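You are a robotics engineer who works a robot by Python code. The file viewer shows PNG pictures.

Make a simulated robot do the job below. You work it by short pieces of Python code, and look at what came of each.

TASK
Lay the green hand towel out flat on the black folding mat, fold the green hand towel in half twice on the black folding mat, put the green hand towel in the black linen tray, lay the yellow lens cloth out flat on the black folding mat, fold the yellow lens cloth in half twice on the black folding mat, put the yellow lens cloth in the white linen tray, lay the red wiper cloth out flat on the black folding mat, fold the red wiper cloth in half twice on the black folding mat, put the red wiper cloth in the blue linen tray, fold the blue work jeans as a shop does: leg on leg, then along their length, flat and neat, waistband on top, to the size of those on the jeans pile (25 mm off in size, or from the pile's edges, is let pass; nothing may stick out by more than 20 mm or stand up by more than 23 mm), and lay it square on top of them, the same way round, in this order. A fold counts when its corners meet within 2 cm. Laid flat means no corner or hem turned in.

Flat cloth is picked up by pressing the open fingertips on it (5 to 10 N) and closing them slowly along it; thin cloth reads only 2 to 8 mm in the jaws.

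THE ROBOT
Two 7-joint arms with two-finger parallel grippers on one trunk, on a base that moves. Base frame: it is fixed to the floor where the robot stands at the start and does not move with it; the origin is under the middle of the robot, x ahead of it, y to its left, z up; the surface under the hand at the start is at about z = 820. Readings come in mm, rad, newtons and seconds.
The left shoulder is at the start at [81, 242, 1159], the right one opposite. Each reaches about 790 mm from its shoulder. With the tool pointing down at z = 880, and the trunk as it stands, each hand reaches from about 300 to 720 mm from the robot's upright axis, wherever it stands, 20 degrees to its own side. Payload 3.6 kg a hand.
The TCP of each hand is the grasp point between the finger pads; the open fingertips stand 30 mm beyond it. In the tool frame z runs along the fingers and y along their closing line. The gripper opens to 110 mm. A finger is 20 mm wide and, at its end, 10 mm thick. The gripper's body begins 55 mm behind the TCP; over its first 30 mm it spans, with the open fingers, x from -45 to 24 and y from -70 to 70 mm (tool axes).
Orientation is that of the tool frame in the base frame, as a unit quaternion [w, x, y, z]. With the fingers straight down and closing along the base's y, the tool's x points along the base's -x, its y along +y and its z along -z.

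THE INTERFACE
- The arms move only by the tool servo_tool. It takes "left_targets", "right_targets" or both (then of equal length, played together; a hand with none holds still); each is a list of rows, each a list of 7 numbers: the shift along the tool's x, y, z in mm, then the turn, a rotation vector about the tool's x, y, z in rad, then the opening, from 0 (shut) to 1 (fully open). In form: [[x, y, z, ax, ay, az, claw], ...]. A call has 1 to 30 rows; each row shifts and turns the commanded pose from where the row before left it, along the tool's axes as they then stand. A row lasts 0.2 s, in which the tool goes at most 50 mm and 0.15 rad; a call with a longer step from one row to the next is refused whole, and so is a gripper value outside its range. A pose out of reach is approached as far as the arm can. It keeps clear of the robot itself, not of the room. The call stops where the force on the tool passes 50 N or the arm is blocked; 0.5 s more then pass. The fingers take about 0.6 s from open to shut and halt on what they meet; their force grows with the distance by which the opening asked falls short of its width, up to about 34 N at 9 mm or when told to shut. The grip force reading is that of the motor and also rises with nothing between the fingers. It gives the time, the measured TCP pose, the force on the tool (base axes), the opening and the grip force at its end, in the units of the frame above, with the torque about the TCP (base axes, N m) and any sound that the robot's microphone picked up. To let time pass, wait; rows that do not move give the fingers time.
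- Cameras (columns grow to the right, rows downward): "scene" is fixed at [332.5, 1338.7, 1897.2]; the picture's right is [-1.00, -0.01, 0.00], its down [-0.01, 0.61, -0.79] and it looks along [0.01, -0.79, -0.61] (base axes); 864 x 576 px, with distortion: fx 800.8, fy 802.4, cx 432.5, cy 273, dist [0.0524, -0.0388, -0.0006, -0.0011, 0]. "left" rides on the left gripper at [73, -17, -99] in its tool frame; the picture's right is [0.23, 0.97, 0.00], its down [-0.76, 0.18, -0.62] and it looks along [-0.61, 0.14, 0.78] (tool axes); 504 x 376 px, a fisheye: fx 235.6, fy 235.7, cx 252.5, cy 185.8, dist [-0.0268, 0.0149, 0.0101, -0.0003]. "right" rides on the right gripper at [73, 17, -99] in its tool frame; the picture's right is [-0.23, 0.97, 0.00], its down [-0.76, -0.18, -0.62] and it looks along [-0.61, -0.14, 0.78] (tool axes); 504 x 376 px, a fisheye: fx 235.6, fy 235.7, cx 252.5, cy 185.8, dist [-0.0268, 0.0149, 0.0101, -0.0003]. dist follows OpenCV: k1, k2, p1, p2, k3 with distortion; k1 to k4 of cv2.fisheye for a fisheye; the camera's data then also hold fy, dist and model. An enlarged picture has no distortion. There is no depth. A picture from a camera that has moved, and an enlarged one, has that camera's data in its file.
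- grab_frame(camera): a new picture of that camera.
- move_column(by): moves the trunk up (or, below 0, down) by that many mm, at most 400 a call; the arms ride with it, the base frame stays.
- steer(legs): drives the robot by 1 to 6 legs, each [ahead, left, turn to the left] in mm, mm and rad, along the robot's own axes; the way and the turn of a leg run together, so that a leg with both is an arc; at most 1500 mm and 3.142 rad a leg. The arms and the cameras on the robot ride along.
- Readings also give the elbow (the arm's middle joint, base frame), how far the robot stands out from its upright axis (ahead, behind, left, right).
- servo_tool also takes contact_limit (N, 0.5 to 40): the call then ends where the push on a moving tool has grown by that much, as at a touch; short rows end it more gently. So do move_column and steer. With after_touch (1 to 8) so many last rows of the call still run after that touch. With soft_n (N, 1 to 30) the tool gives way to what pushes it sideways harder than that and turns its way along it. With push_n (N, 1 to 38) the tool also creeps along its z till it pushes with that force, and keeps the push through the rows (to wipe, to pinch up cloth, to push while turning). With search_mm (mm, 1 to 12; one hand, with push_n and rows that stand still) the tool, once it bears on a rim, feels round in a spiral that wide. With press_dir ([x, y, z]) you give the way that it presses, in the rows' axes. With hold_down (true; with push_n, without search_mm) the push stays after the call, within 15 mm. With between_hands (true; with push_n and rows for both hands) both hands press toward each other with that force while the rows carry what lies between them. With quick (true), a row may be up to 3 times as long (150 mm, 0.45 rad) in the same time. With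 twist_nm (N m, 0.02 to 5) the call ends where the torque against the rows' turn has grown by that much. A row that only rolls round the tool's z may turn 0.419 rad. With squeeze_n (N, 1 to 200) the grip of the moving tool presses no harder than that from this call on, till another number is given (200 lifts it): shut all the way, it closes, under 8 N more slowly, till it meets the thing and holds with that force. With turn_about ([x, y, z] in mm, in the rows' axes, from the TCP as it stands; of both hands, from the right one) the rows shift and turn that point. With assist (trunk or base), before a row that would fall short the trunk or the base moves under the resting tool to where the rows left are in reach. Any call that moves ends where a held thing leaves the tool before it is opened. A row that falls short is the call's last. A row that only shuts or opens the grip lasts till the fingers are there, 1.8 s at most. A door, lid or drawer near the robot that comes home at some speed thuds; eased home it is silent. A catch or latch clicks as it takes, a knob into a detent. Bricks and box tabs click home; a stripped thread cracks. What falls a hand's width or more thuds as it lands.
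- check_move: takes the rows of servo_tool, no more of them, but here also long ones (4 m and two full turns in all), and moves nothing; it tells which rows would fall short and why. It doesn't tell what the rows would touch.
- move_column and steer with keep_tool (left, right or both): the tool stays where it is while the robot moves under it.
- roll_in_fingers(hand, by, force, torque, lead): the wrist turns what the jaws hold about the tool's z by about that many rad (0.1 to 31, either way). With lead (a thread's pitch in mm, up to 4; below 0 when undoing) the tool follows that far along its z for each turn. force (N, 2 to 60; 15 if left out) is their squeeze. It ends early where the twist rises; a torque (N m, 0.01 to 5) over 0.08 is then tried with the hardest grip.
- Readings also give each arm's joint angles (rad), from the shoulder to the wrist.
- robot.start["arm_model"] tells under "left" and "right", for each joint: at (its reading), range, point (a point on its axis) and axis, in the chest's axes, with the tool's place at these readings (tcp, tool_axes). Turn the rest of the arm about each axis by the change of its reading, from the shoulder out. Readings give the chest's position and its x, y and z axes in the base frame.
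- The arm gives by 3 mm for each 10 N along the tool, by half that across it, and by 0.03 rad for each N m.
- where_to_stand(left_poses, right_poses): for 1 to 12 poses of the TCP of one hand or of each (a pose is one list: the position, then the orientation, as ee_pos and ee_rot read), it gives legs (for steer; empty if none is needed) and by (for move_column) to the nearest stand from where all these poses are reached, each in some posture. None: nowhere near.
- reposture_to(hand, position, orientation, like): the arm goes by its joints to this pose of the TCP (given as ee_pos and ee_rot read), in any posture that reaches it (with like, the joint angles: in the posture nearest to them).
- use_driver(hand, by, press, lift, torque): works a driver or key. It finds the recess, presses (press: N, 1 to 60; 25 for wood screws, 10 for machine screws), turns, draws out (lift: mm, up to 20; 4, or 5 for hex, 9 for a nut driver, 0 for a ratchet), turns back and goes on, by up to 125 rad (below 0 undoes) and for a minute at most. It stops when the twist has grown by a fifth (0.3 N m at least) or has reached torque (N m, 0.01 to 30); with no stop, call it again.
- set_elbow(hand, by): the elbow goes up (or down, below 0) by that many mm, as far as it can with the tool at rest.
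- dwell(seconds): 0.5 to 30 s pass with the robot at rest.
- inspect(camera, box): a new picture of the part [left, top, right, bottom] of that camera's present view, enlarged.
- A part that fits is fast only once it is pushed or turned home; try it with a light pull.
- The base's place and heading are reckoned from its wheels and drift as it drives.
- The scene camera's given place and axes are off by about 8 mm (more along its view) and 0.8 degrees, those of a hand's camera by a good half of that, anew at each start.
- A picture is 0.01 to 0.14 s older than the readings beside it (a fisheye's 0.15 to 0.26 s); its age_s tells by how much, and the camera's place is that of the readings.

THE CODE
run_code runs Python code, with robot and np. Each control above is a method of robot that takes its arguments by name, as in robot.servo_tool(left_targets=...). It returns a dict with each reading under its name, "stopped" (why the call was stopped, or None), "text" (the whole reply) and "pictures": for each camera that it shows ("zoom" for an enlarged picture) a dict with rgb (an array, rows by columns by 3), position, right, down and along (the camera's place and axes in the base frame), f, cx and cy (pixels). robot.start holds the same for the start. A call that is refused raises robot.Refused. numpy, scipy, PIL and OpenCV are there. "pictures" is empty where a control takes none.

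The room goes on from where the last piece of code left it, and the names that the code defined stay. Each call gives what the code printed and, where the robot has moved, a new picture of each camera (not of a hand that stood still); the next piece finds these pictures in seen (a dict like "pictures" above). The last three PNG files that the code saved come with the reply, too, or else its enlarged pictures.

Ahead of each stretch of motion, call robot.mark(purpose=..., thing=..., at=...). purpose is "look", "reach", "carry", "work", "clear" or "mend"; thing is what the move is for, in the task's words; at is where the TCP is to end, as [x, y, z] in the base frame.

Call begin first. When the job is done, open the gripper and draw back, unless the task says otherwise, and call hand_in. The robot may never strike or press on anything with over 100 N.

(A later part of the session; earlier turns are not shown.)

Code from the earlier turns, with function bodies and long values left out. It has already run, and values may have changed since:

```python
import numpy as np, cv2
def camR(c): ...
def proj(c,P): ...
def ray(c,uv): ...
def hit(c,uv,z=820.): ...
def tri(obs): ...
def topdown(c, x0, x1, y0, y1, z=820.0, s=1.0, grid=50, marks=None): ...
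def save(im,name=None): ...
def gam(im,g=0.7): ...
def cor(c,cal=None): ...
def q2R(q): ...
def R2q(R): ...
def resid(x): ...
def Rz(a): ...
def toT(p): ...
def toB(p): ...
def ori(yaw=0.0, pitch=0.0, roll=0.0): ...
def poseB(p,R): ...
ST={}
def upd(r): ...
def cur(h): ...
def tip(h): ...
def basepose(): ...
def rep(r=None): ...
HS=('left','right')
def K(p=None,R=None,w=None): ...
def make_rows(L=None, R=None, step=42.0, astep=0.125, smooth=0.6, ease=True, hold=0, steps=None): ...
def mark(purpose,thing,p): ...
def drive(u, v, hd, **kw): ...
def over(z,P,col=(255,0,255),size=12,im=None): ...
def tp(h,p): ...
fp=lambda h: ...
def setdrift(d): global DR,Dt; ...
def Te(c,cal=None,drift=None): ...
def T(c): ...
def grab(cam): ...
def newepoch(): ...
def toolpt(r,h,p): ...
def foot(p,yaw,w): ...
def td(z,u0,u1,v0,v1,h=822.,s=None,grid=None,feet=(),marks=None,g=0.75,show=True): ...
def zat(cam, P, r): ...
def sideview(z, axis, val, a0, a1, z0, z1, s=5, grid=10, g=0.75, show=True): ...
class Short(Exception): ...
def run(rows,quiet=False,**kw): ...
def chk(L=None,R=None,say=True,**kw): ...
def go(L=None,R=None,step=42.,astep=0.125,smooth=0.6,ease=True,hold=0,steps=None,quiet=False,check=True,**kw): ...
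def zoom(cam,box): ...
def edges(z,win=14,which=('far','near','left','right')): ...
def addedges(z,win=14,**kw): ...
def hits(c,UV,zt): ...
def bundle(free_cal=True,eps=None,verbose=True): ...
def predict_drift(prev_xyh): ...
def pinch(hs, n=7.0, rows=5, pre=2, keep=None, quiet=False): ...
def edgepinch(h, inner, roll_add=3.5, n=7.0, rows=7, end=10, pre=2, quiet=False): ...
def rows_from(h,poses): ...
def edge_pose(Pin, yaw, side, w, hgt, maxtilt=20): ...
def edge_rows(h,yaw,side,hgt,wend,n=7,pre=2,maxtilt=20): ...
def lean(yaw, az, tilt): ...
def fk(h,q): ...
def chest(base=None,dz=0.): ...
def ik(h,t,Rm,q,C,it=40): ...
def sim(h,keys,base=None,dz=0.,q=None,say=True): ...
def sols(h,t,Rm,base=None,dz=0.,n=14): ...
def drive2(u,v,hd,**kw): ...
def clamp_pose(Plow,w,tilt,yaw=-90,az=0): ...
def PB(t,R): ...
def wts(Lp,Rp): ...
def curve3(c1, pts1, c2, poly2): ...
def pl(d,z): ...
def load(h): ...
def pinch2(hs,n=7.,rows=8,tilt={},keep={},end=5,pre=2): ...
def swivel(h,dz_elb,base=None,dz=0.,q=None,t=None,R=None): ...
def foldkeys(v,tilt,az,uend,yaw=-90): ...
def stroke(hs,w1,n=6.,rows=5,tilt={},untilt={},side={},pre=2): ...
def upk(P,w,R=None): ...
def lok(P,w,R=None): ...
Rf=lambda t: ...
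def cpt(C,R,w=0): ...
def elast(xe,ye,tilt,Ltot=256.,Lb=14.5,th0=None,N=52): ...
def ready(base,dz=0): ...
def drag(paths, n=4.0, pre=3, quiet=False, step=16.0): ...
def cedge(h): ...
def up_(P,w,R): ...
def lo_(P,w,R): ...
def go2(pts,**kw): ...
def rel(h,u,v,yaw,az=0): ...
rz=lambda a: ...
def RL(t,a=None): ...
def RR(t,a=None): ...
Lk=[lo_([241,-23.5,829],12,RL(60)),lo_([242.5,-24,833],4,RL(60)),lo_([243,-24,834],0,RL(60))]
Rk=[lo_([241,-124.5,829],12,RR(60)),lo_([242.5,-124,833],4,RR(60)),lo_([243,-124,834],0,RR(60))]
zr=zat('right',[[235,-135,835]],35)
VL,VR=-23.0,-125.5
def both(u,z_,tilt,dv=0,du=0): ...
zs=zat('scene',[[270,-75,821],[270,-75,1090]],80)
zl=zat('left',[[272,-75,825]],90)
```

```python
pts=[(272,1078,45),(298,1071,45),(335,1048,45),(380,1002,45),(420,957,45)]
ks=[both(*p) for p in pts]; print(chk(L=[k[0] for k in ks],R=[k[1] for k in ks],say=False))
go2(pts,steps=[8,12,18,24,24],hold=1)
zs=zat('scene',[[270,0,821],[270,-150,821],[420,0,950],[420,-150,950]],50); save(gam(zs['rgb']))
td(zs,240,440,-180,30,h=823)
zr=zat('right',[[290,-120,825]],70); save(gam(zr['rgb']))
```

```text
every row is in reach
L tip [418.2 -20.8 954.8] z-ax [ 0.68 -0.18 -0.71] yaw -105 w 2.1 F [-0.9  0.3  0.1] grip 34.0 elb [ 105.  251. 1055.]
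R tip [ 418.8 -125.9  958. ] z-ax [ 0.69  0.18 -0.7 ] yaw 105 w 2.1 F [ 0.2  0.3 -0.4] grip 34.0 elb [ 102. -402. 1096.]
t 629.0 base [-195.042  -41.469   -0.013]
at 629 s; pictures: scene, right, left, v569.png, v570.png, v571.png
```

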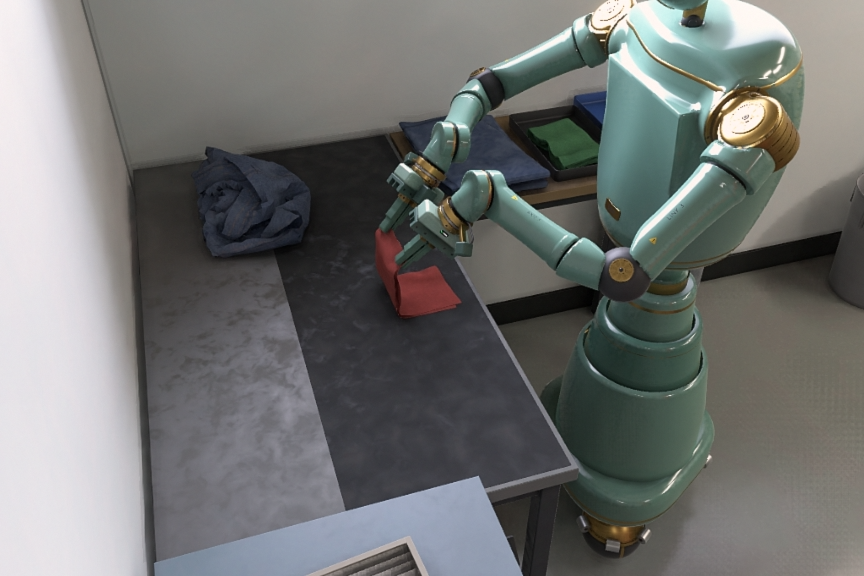

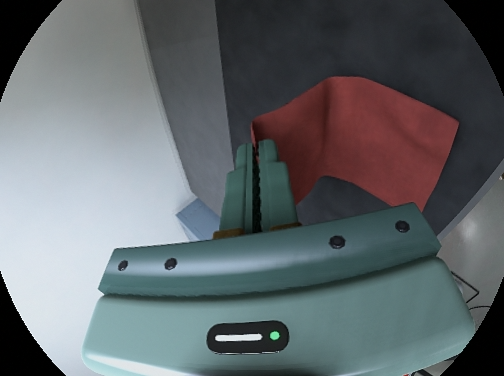

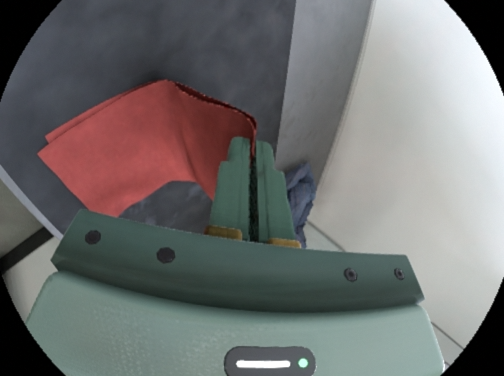

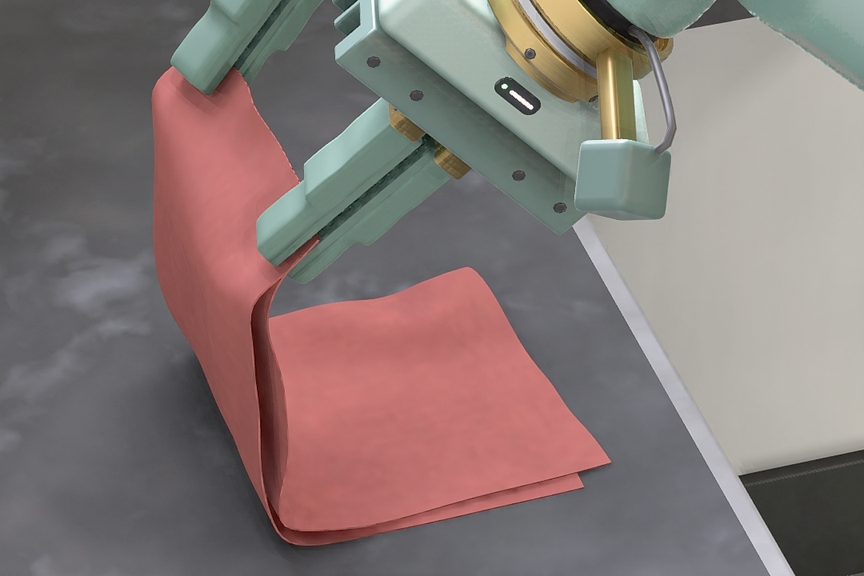

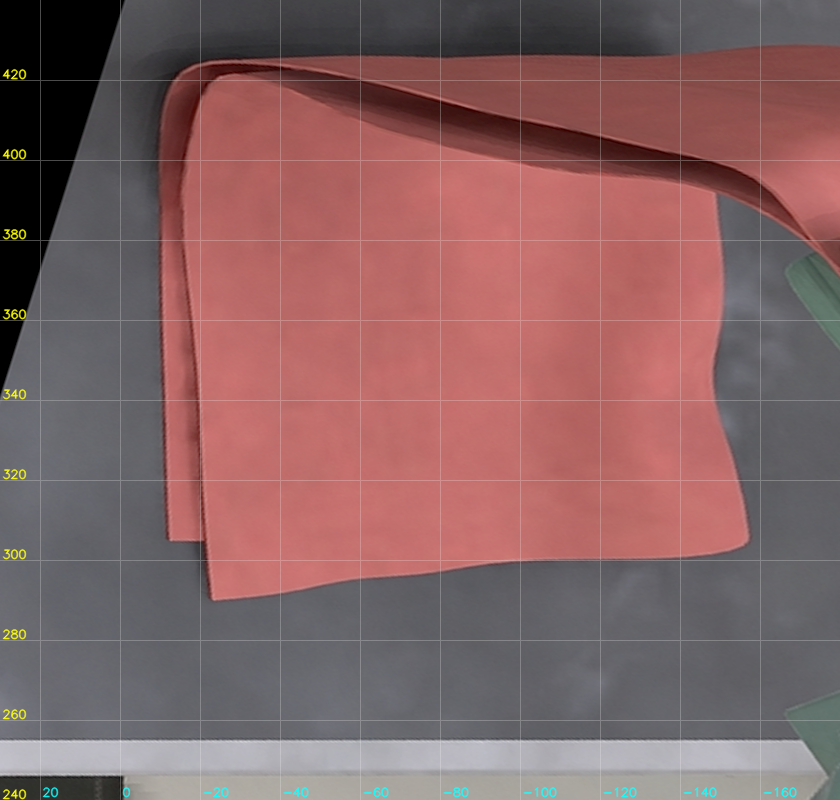

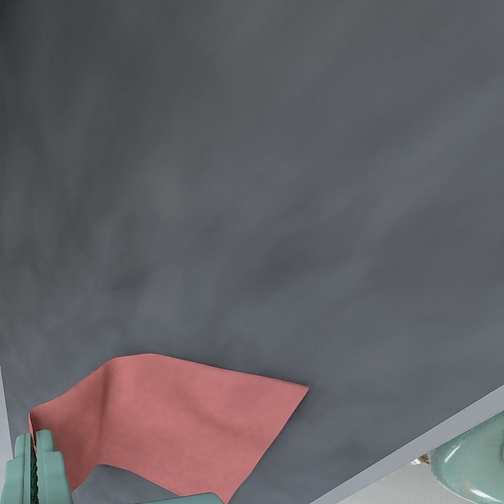

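```python
zs=zat('scene',[[297,-16,823]],35); save(gam(zs['rgb']))
zl=zat('left',[[297,-16,823]],35); save(gam(zl['rgb']))
zr=zat('right',[[300,-150,823]],35); save(gam(zr['rgb']))
for u,z_,t in ((500,900,45),(530,895,50),(535,890,55)):
    k=both(u,z_,t); print(u,chk(L=k[0],R=k[1],say=False))
```

```text
500 every row is in reach
530 every row is in reach
535 every row is in reach
at 629 s; pictures: scene, v572.png, v573.png, v574.png
```

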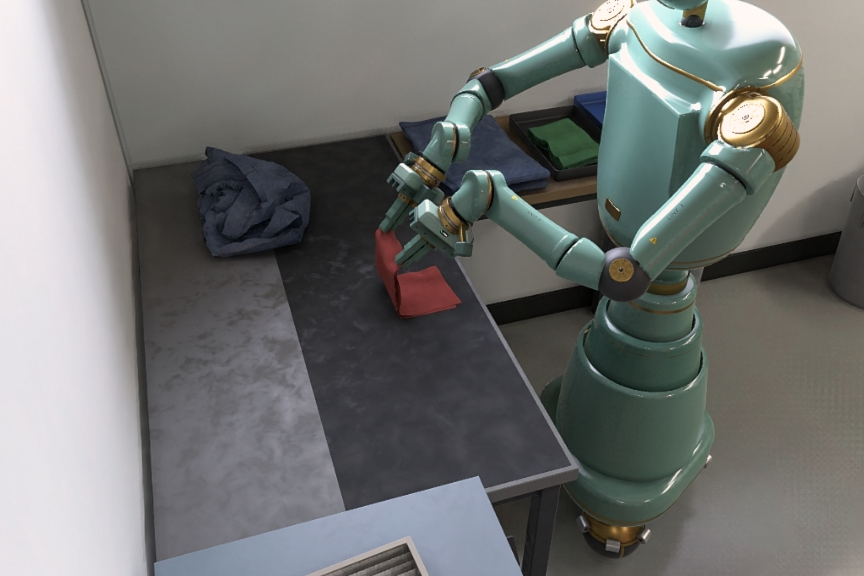

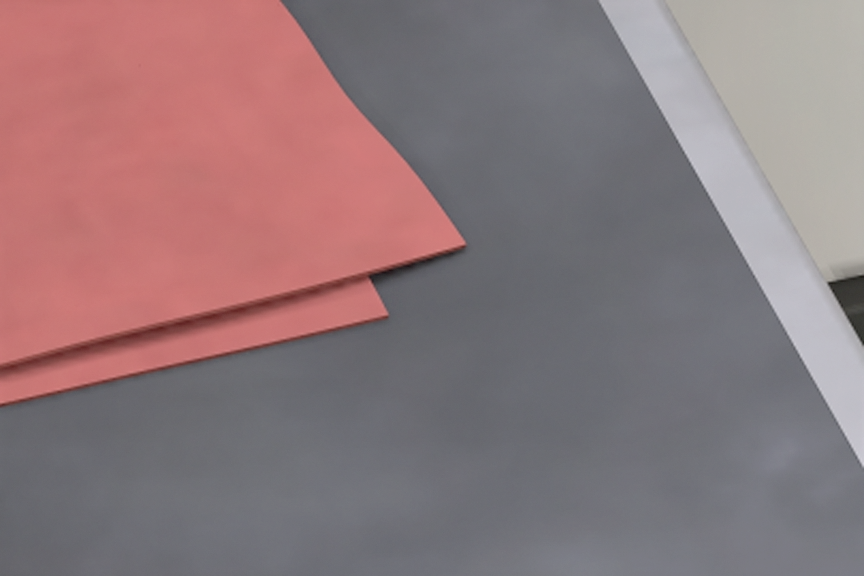

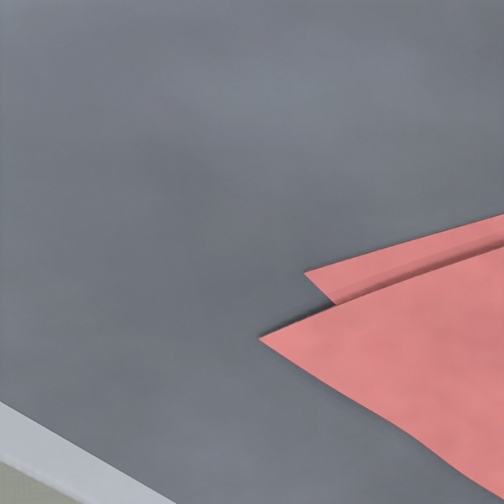

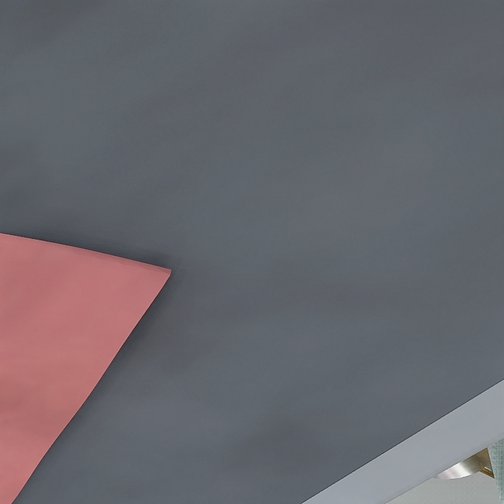

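```python
for z,a,b in ((zs,(466,244),(388,316)),(zl,(259,339),(304,273))):
    A=hit(T(z),a,823.5);B=hit(T(z),b,822.5); print(A.round(1),B.round(1),np.linalg.norm(A-B).round(1))
print(hit(T(zr),(171,269),826))
```

```text
[290.1 -22.3 823.5] [304.7 -12.4 822.5] 17.6
[285.1 -24.1 823.5] [299.8 -13.9 822.5] 17.9
[ 308.0338 -153.6524  826.    ]
at 629 s; pictures: none, as the robot has not moved
```

```python
mark('work','red wiper cloth',[528,-74,893])
go2([(462,930,45),(500,903,45),(530,893,45)],steps=[26,22,12],hold=1)
zs=zat('scene',[[290,0,821],[290,-150,821],[530,0,900],[530,-150,900]],40); save(gam(zs['rgb']))
td(zs,260,460,-180,30,h=823)
```

```text
L tip [531.1 -25.5 892.4] z-ax [ 0.68 -0.18 -0.71] yaw -105 w 2.1 F [-0.4 -0.2 -0.3] grip 34.7 elb [ 137.  164. 1103.]
R tip [ 530.8 -125.5  892.5] z-ax [ 0.68  0.18 -0.71] yaw 105 w 2.1 F [0.2 0.8 0.5] grip 34.4 elb [ 134. -308. 1110.]
t 631.4 base [-195.042  -41.469   -0.013]
at 631 s; pictures: scene, right, left, v575.png, v576.png
```

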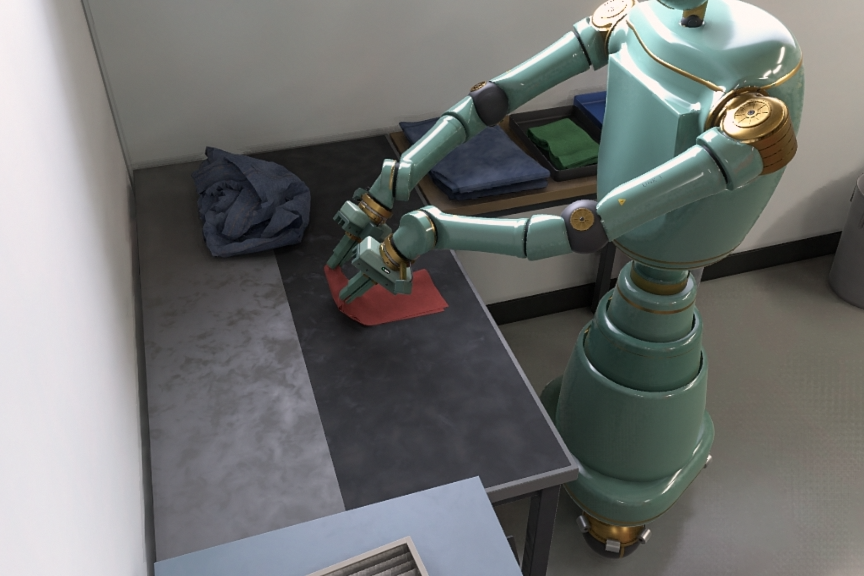

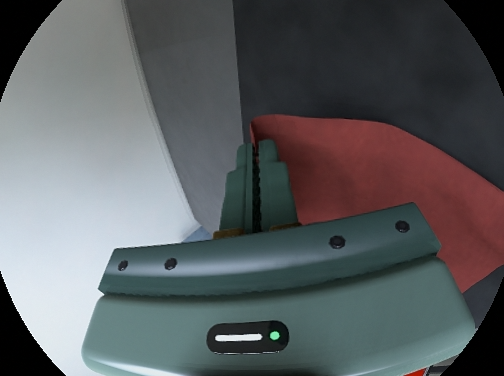

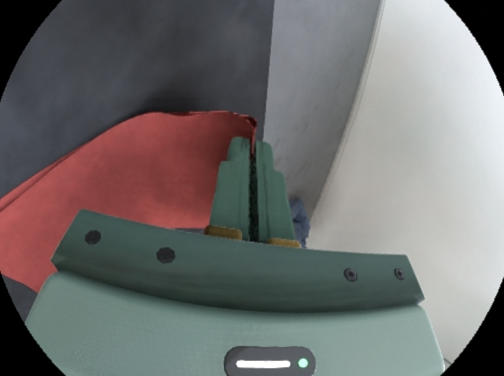

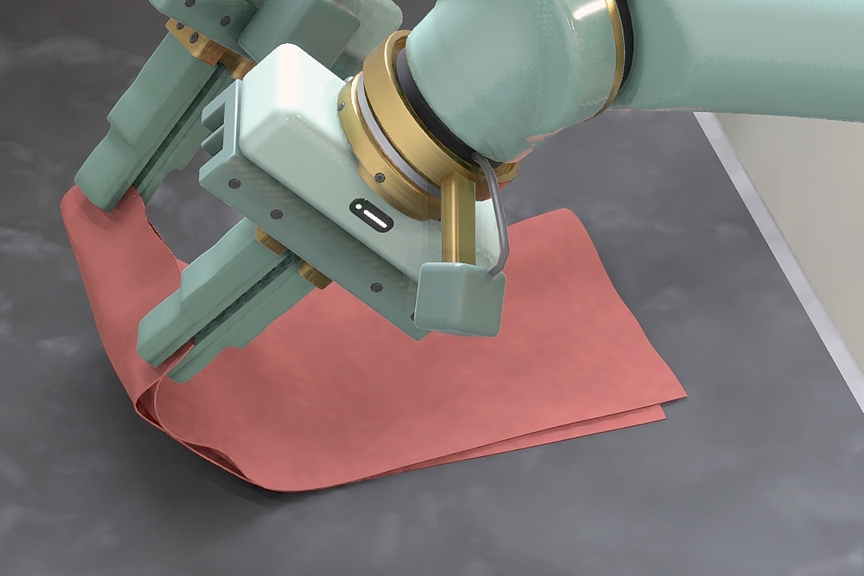

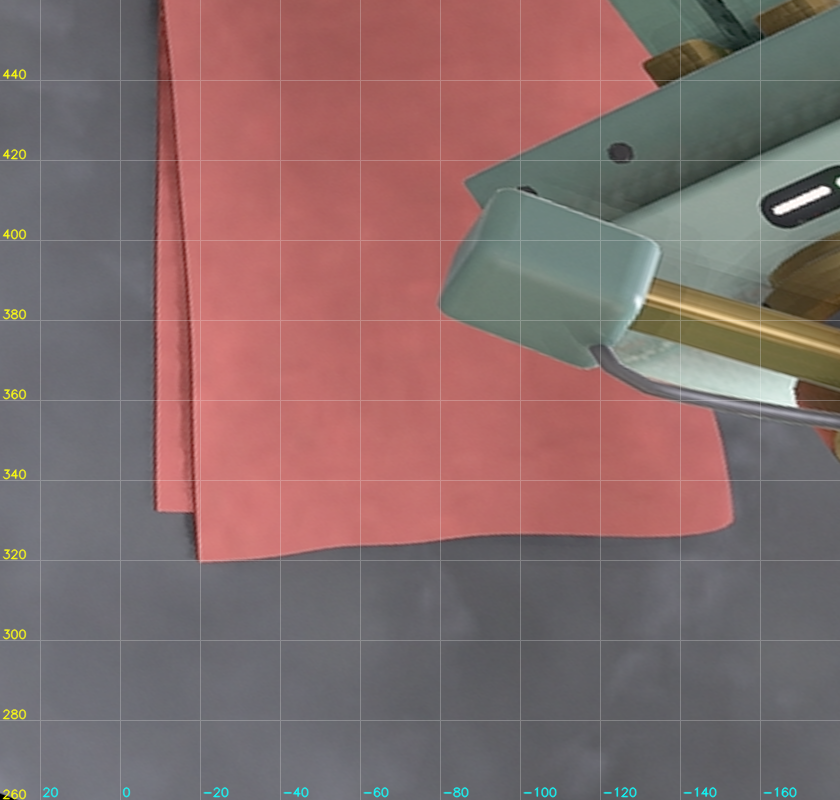

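```python
mark('work','red wiper cloth',[343,-80,838])
pts=[(503,925,45,-1,0),(477,949,45,-2,0),(448,939,45,-3,-1),(423,917,46,-4,-1),(399,894,48,-5,-2),(378,873,50,-5.5,-2),(359,853,50,-5.5,-2),(345,840,50,-5.5,-2)]
go2(pts,step=22,hold=1)
zs=zat('scene',[[320,0,821],[320,-150,821],[470,0,821],[470,-150,821]],40); save(gam(zs['rgb']))
td(zs,290,490,-180,30,h=825)
zr=zat('right',[[335,-140,828]],50); save(gam(zr['rgb']))
```

```text
L tip [343.6 -26.6 839.7] z-ax [ 0.74 -0.2  -0.64] yaw -105 w 2.1 F [ 0.9  0.5 -0.2] grip 33.7 elb [ 36. 269. 994.]
R tip [ 346.1 -131.   840. ] z-ax [ 0.74  0.19 -0.65] yaw 105 w 2.1 F [ 0.6 -0.  -0.8] grip 34.1 elb [  37. -420. 1031.]
t 635.2 base [-195.042  -41.469   -0.013]
at 635 s; pictures: scene, right, left, v577.png, v578.png, v579.png
```

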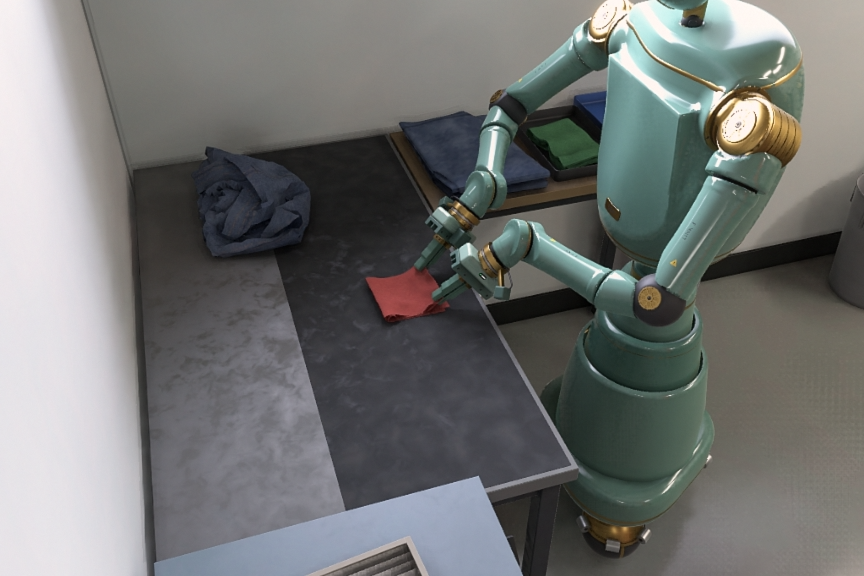

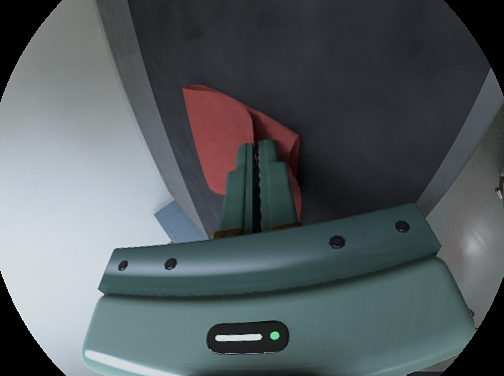

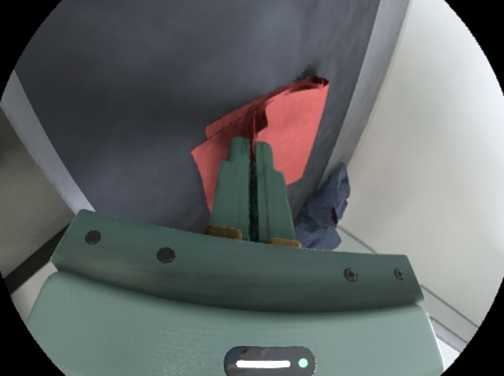

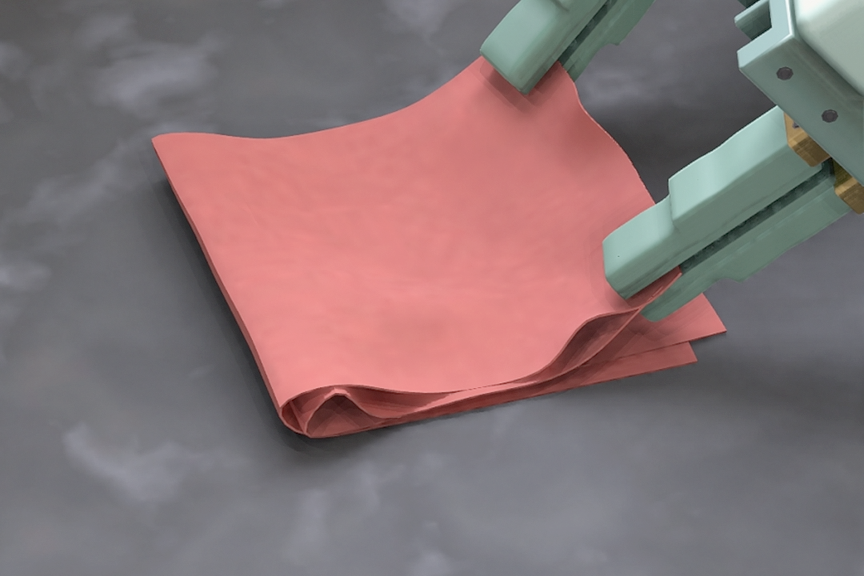

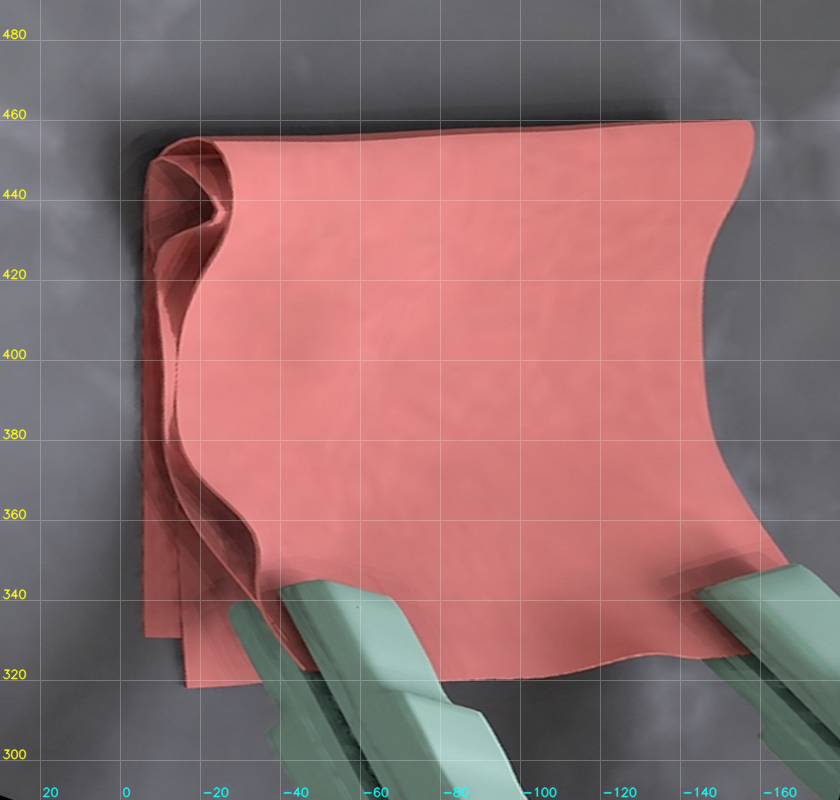

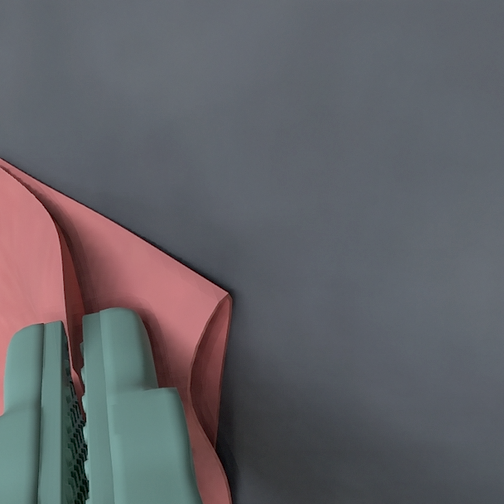

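```python
print('lower fold corner',hit(T(zr),(231,293),828).round(1))
mark('clear','red wiper cloth',[343,-79,895])
def rel(u,v,Rf_): return [K([u,v,838.5],Rf_(33),0),K([u,v,840],Rf_(29),16),K([u+1,v,861],Rf_(27),18),K([u+1,v,897],Rf_(27),22)]
Lk=rel(343,-25.5,lambda t:RL(t)); Rk=rel(346,-131,lambda t:RR(t))
print(chk(L=Lk,R=Rk,say=False))
go(L=Lk,R=Rk,steps=[20,10,14,25],smooth=0.4)
zs=zat('scene',[[320,0,821],[320,-150,821],[470,0,821],[470,-150,821]],40); save(gam(zs['rgb']))
zl=zat('left',[[330,-15,826]],50); save(gam(zl['rgb']))
zr=zat('right',[[335,-140,828]],50); save(gam(zr['rgb']))
```

```text
lower fold corner [ 328.  -151.2  828. ]
every row is in reach
L tip [342.8 -26.7 897.1] z-ax [ 0.44 -0.12 -0.89] yaw -105 w 22.4 F [ 0.5 -0.4 -0.6] grip 0.0 elb [  88.  234. 1031.]
R tip [ 347.  -131.   897.3] z-ax [ 0.44  0.12 -0.89] yaw 105 w 22.2 F [ 1.  -1.1  0.5] grip 0.1 elb [  95. -402. 1084.]
t 637.0 base [-195.042  -41.469   -0.013]
at 637 s; pictures: scene, right, left, v580.png, v581.png, v582.png
```

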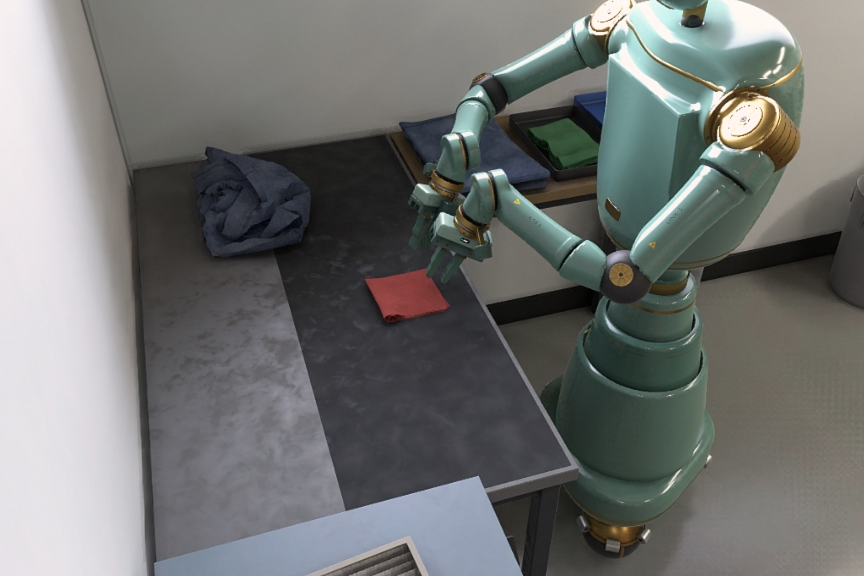

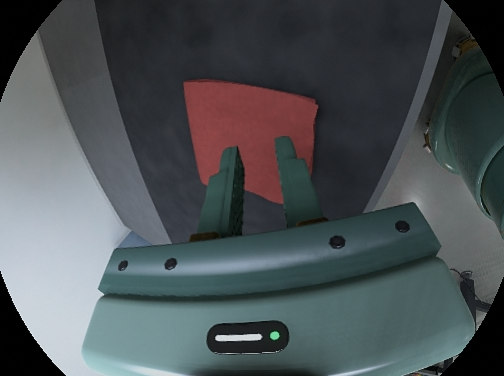

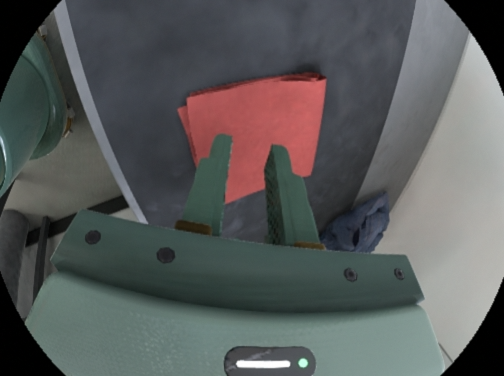

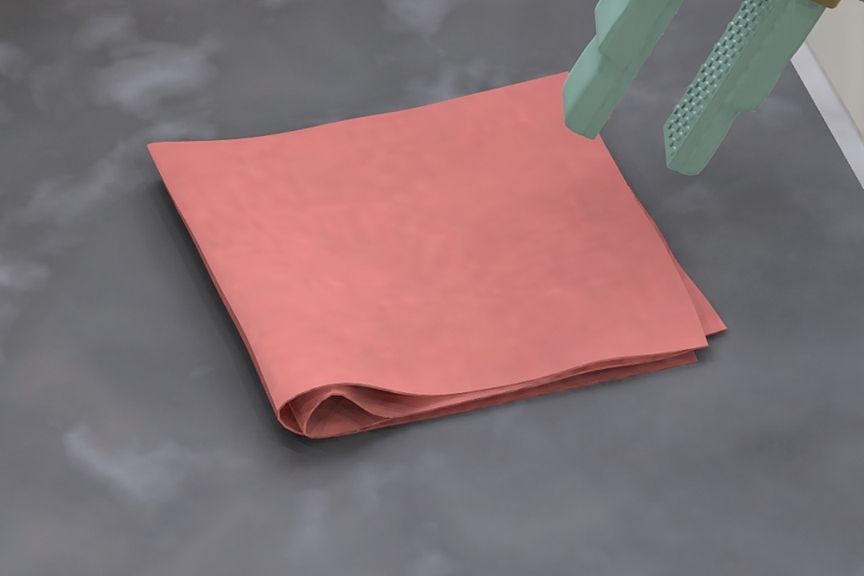

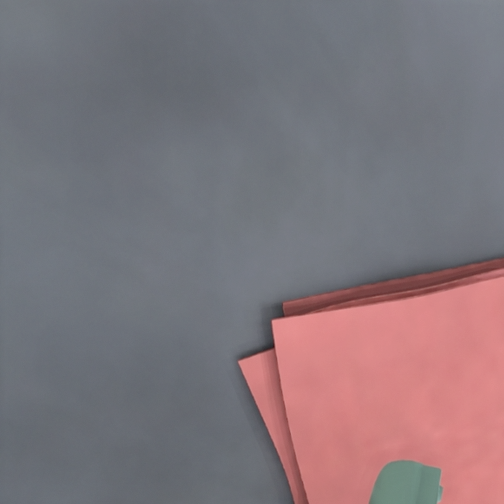

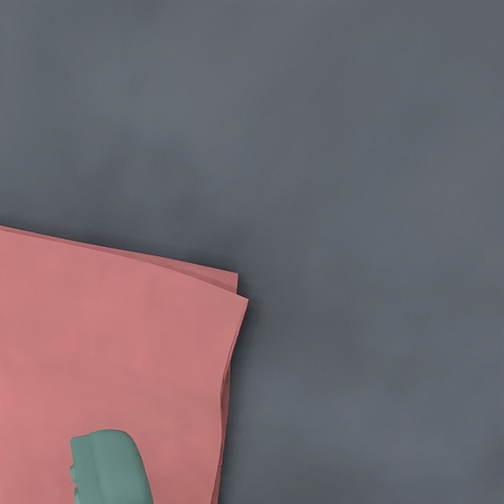

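```python
c1=hit(T(zl),(283,302),822.5);c2=hit(T(zl),(238,361),824);c4=hit(T(zl),(272,320),827)
print(c1.round(1),c2.round(1),c4.round(1),[np.linalg.norm(a-b).round(1) for a,b in((c1,c2),(c1,c4),(c2,c4))])
d1=hit(T(zr),(238,273),824);d2=hit(T(zr),(248,299),829); print(d1.round(1),d2.round(1),np.linalg.norm(d1-d2).round(1))
upd(robot.dwell(seconds=1.0))
mark('reach','red wiper cloth',[366,-80,828])
Lk=[cpt([362,-31,850],RL(25),4),cpt([365,-31,832],RL(25))]; Rk=[cpt([364,-131,850],RR(25),4),cpt([367,-131,832],RR(25))]
go(L=Lk,R=Rk,steps=[26,12])
run({h+'_targets':[[0,0,2,0,0,0,0]]+[[0,0,0,0,0,0,0]]*3 for h in HS},push_n=5)
print(cedge('left'),cedge('right'))
```

```text
[327.3 -11.7 822.5] [314.2 -22.  824. ] [323.3 -13.2 827. ] [np.float64(16.8), np.float64(6.2), np.float64(13.0)]
[ 330.9 -148.2  824. ] [ 326.9 -145.4  829. ] 7.0
L tip [374.  -31.8 837.4] z-ax [ 0.41 -0.11 -0.91] yaw -105 w 0.1 F [-0.1 -0.5  0.3] grip 26.5 elb [  94.  210. 1037.]
R tip [ 374.2 -128.8  836.8] z-ax [ 0.41  0.11 -0.91] yaw 105 w 0.0 F [-0.6  0.2 -0.2] grip 26.7 elb [  95. -368. 1068.]
t 639.6 base [-195.042  -41.469   -0.013]
L tip [377.5 -32.2 829.5] z-ax [ 0.41 -0.11 -0.91] yaw -105 w 0.1 F [-0.5  1.1 -1.3] grip 25.8 elb [  95.  202. 1038.]
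R tip [ 379.4 -128.2  828.9] z-ax [ 0.41  0.11 -0.91] yaw 105 w 0.0 F [-0.1  0.6 -0.2] grip 26.9 elb [  97. -365. 1064.]
t 640.8 base [-195.042  -41.469   -0.013]
[368.6974 -29.857  825.2872] [ 370.7009 -130.5178  824.6953]
at 641 s; pictures: scene, right, left
```

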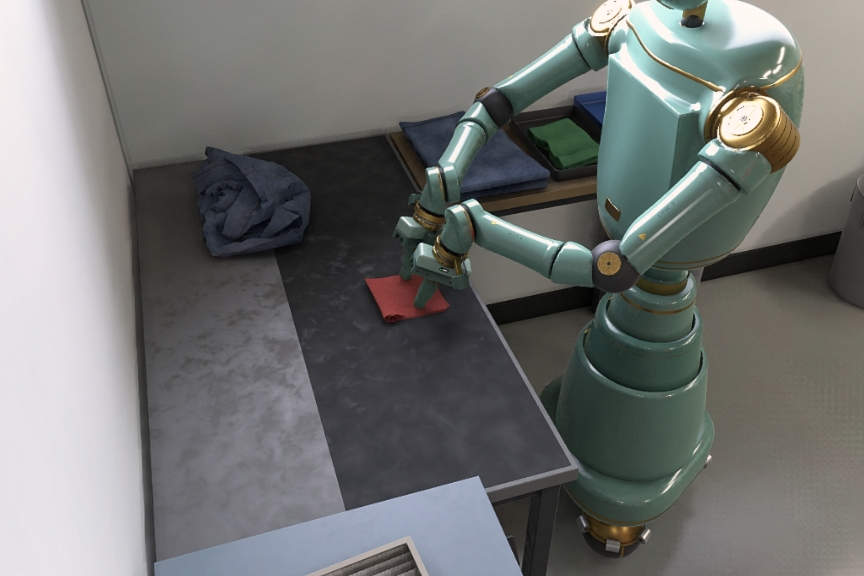

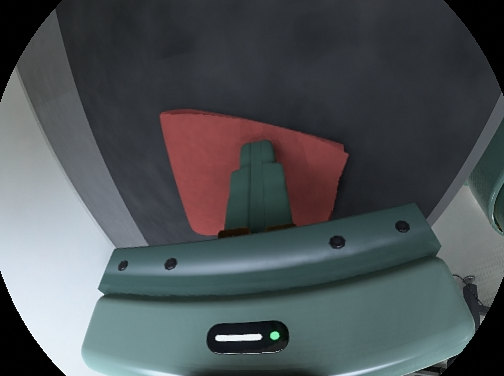

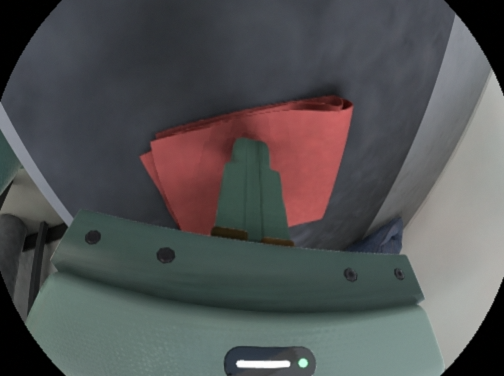

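```python
mark('carry','red wiper cloth',[275,-80,828])
run({h+'_targets':[[0,0,0,0,0,0,0]]*4 for h in HS},push_n=5)
print(cedge('left'),cedge('right'))
if min(ST[h+'_contact_force'][2] for h in HS)>3.5:
    drag({'left':[([-100,2,0],None)],'right':[([-102,2,0],None)]},n=4.5,pre=0,step=14)
    print(cedge('left'),cedge('right'))
zs=zat('scene',[[220,0,821],[220,-150,821],[360,0,821],[360,-150,821]],30); save(gam(zs['rgb']))
zl=zat('left',[[228,-15,820]],50); save(gam(zl['rgb']))
zr=zat('right',[[228,-140,820]],50); save(gam(zr['rgb']))
```

```text
L tip [380.6 -34.8 826.8] z-ax [ 0.41 -0.11 -0.9 ] yaw -105 w 0.1 F [-0.4  0.3  5.6] grip 26.3 elb [  94.  206. 1040.]
R tip [ 379.9 -126.3  825.6] z-ax [ 0.41  0.11 -0.9 ] yaw 105 w 0.0 F [-0.7 -0.7  3.3] grip 26.5 elb [ 100. -361. 1063.]
t 641.8 base [-195.042  -41.469   -0.013]
[371.8724 -32.4463 822.4974] [ 371.184  -128.6303  821.3059]
at 642 s; pictures: scene, v583.png, v584.png, v585.png
```

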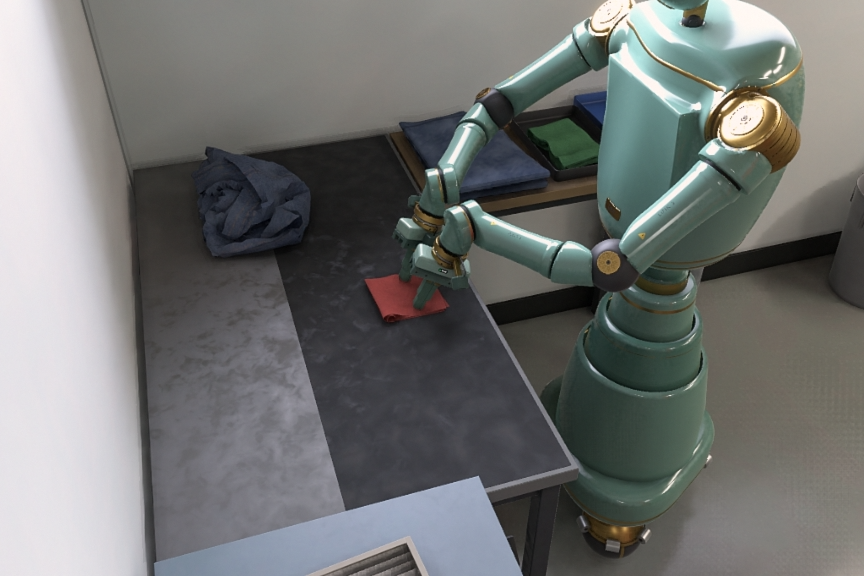

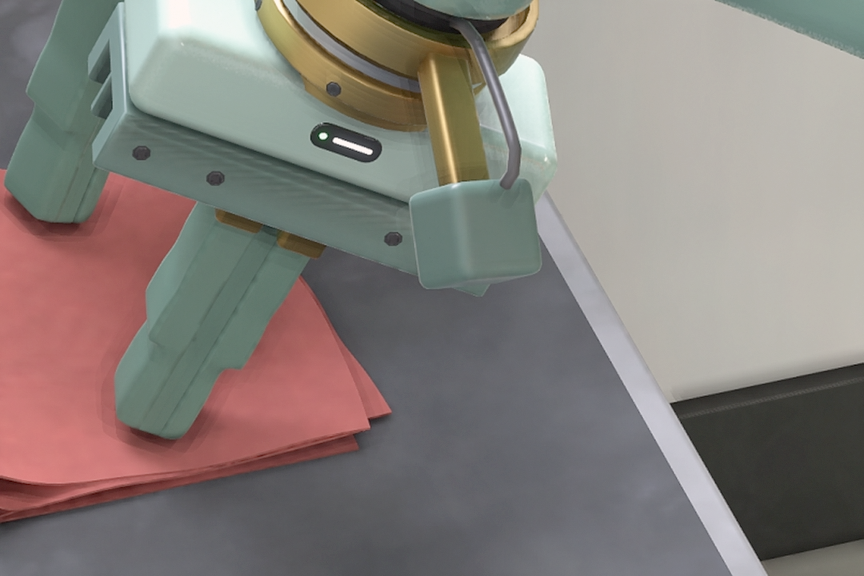

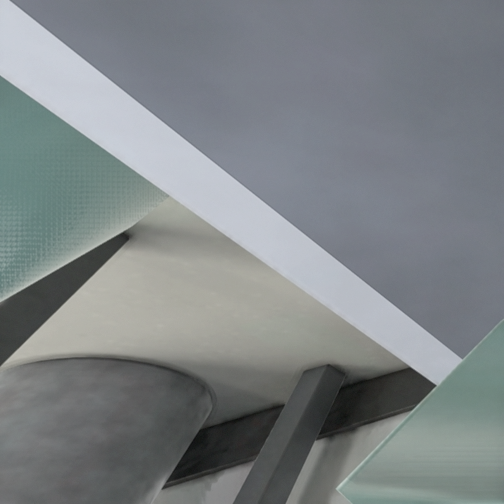

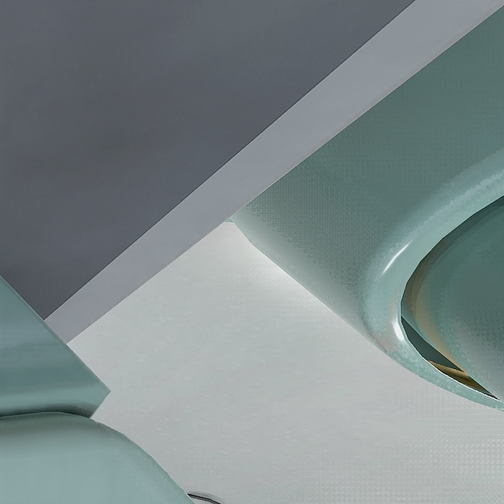

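```python
drag({'left':[([-106,2,0],None)],'right':[([-106,0,0],None)]},n=5,pre=2,step=14)
print(cedge('left'),cedge('right'))
zs=zat('scene',[[220,0,821],[220,-150,821],[360,0,821],[360,-150,821]],30); save(gam(zs['rgb']))
zl=zat('left',[[228,-15,820]],50); save(gam(zl['rgb']))
zr=zat('right',[[228,-140,820]],50); save(gam(zr['rgb']))
```

```text
L tip [279.9 -34.4 826.6] z-ax [ 0.43 -0.11 -0.89] yaw -105 w 0.1 F [ 3.9 -0.9 23.5] grip 25.8 elb [ 45. 242. 997.]
R tip [ 282.7 -124.4  826. ] z-ax [ 0.43  0.11 -0.89] yaw 105 w 0.0 F [ 3.9  0.3 22.7] grip 25.8 elb [  53. -406. 1041.]
t 644.4 base [-194.949  -41.504   -0.013]
[271.3016 -32.0407 822.092 ] [ 274.0315 -126.6855  821.4924]
at 644 s; pictures: scene, right, left, v586.png, v587.png, v588.png
```

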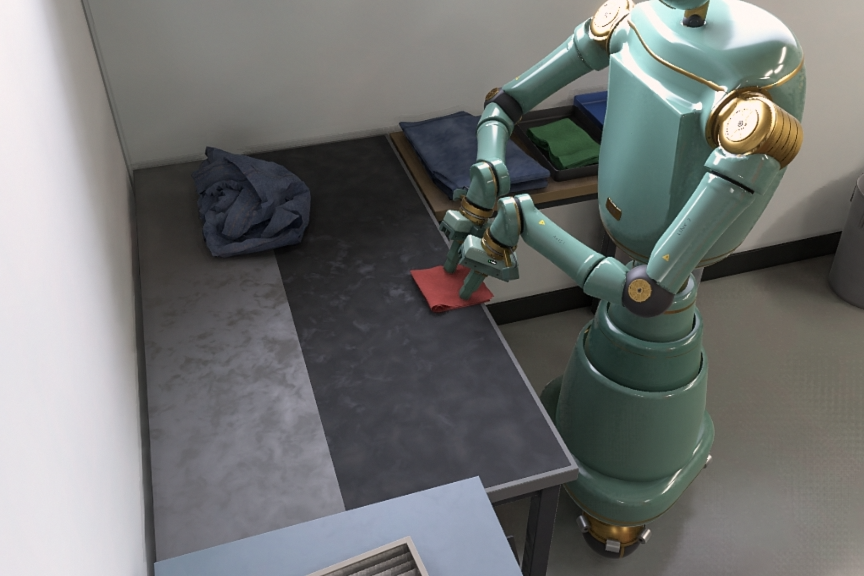

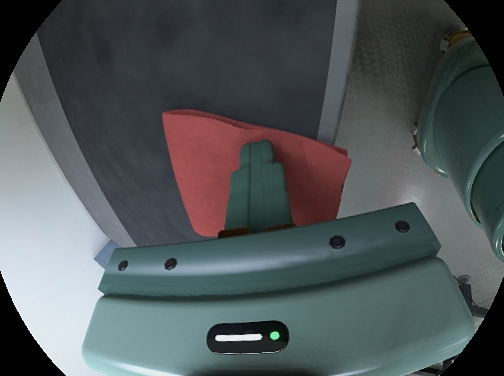

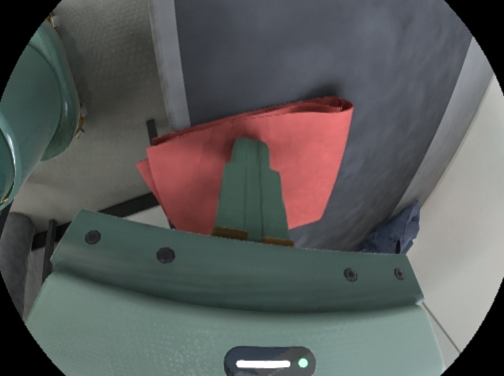

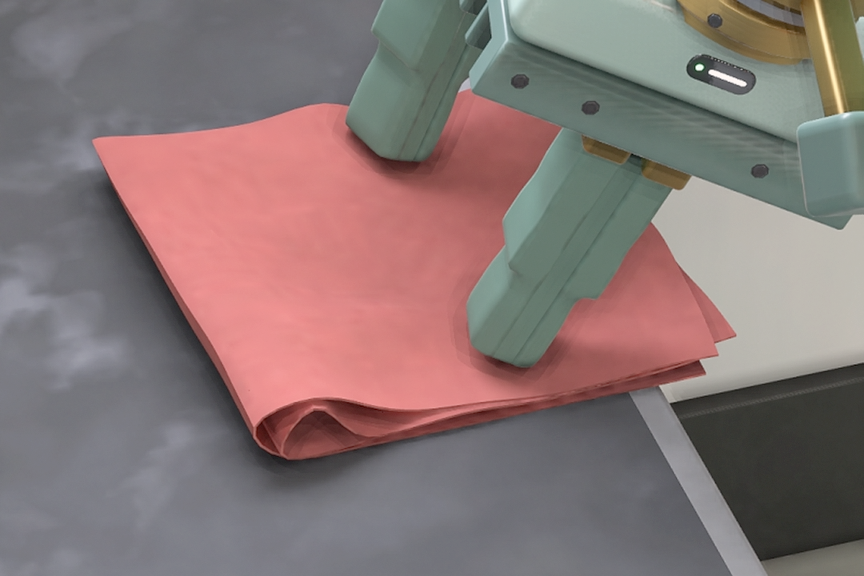

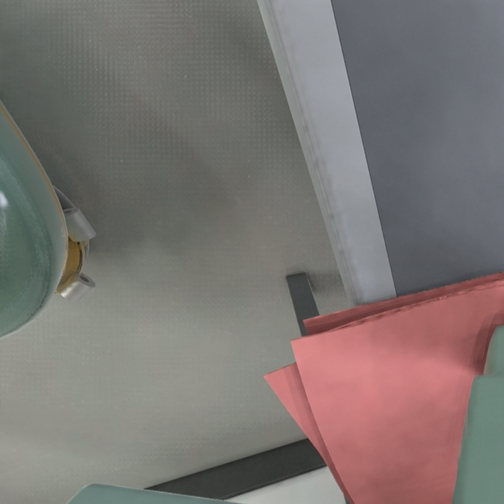

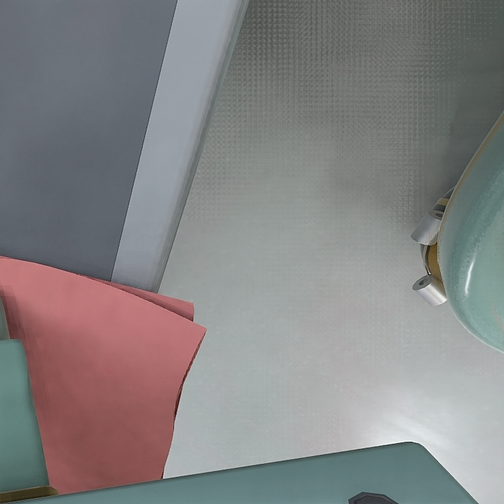

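```python
for a,b in (((705,375),(304,320)),((736,337),(264,375)),((718,355),(291,341))): print(tri([(T(zs),a),(T(zl),b)]))
print(hit(T(zr),(193,304),820),hit(T(zr),(206,329),824))
```

```text
(array([227.6674, -15.8674, 814.6326]), [1.88287180089815, 1.8828718008982372])
(array([213.7651, -28.1013, 814.9426]), [1.937618582988419, 1.937618582988539])
(array([223.293 , -18.0378, 818.9247]), [1.8622614475734562, 1.8622614475734214])
[ 230.3342 -142.9361  820.    ] [ 225.9942 -139.9199  824.    ]
at 644 s; pictures: none, as the robot has not moved
```

```python
mark('reach','red wiper cloth',[240,-78,830])
def pre(v0,v1,Rf_): return [K([276,v0,848],Rf_(27),0),lo_([215,v1[0],846],24,Rf_(45)),lo_([196,v1[1],818],38,Rf_(57)),lo_([204,v1[2],799],42,Rf_(60)),lo_([230,v1[3],799],42,Rf_(60))]
Lk=pre(-33,(-26,-22,-24,-31),RL); Rk=pre(-125,(-131,-135,-133,-126),RR)
print(chk(L=Lk,R=Rk,say=False))
go(L=Lk,R=Rk,steps=[20,36,26,18,14],astep=0.135,smooth=.5)
zs=zat('scene',[[228,-5,815],[228,-145,815]],45); save(gam(zs['rgb']))
zl=zat('left',[[230,-25,815]],45); save(gam(zl['rgb']))
zr=zat('right',[[230,-135,815]],45); save(gam(zr['rgb']))
```

```text
every row is in reach
L tip [238.7 -31.3 807.1] z-ax [ 0.83 -0.22 -0.52] yaw -105 w 42.1 F [ 0.6 -0.6  0.7] grip 0.0 elb [-19. 294. 975.]
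R tip [ 237.7 -125.9  806.1] z-ax [ 0.82  0.22 -0.52] yaw 105 w 41.8 F [-0.5 -0.8  0. ] grip 0.1 elb [ -29. -438. 1005.]
t 647.6 base [-195.042  -41.469   -0.013]
at 648 s; pictures: scene, right, left, v589.png, v590.png, v591.png
```

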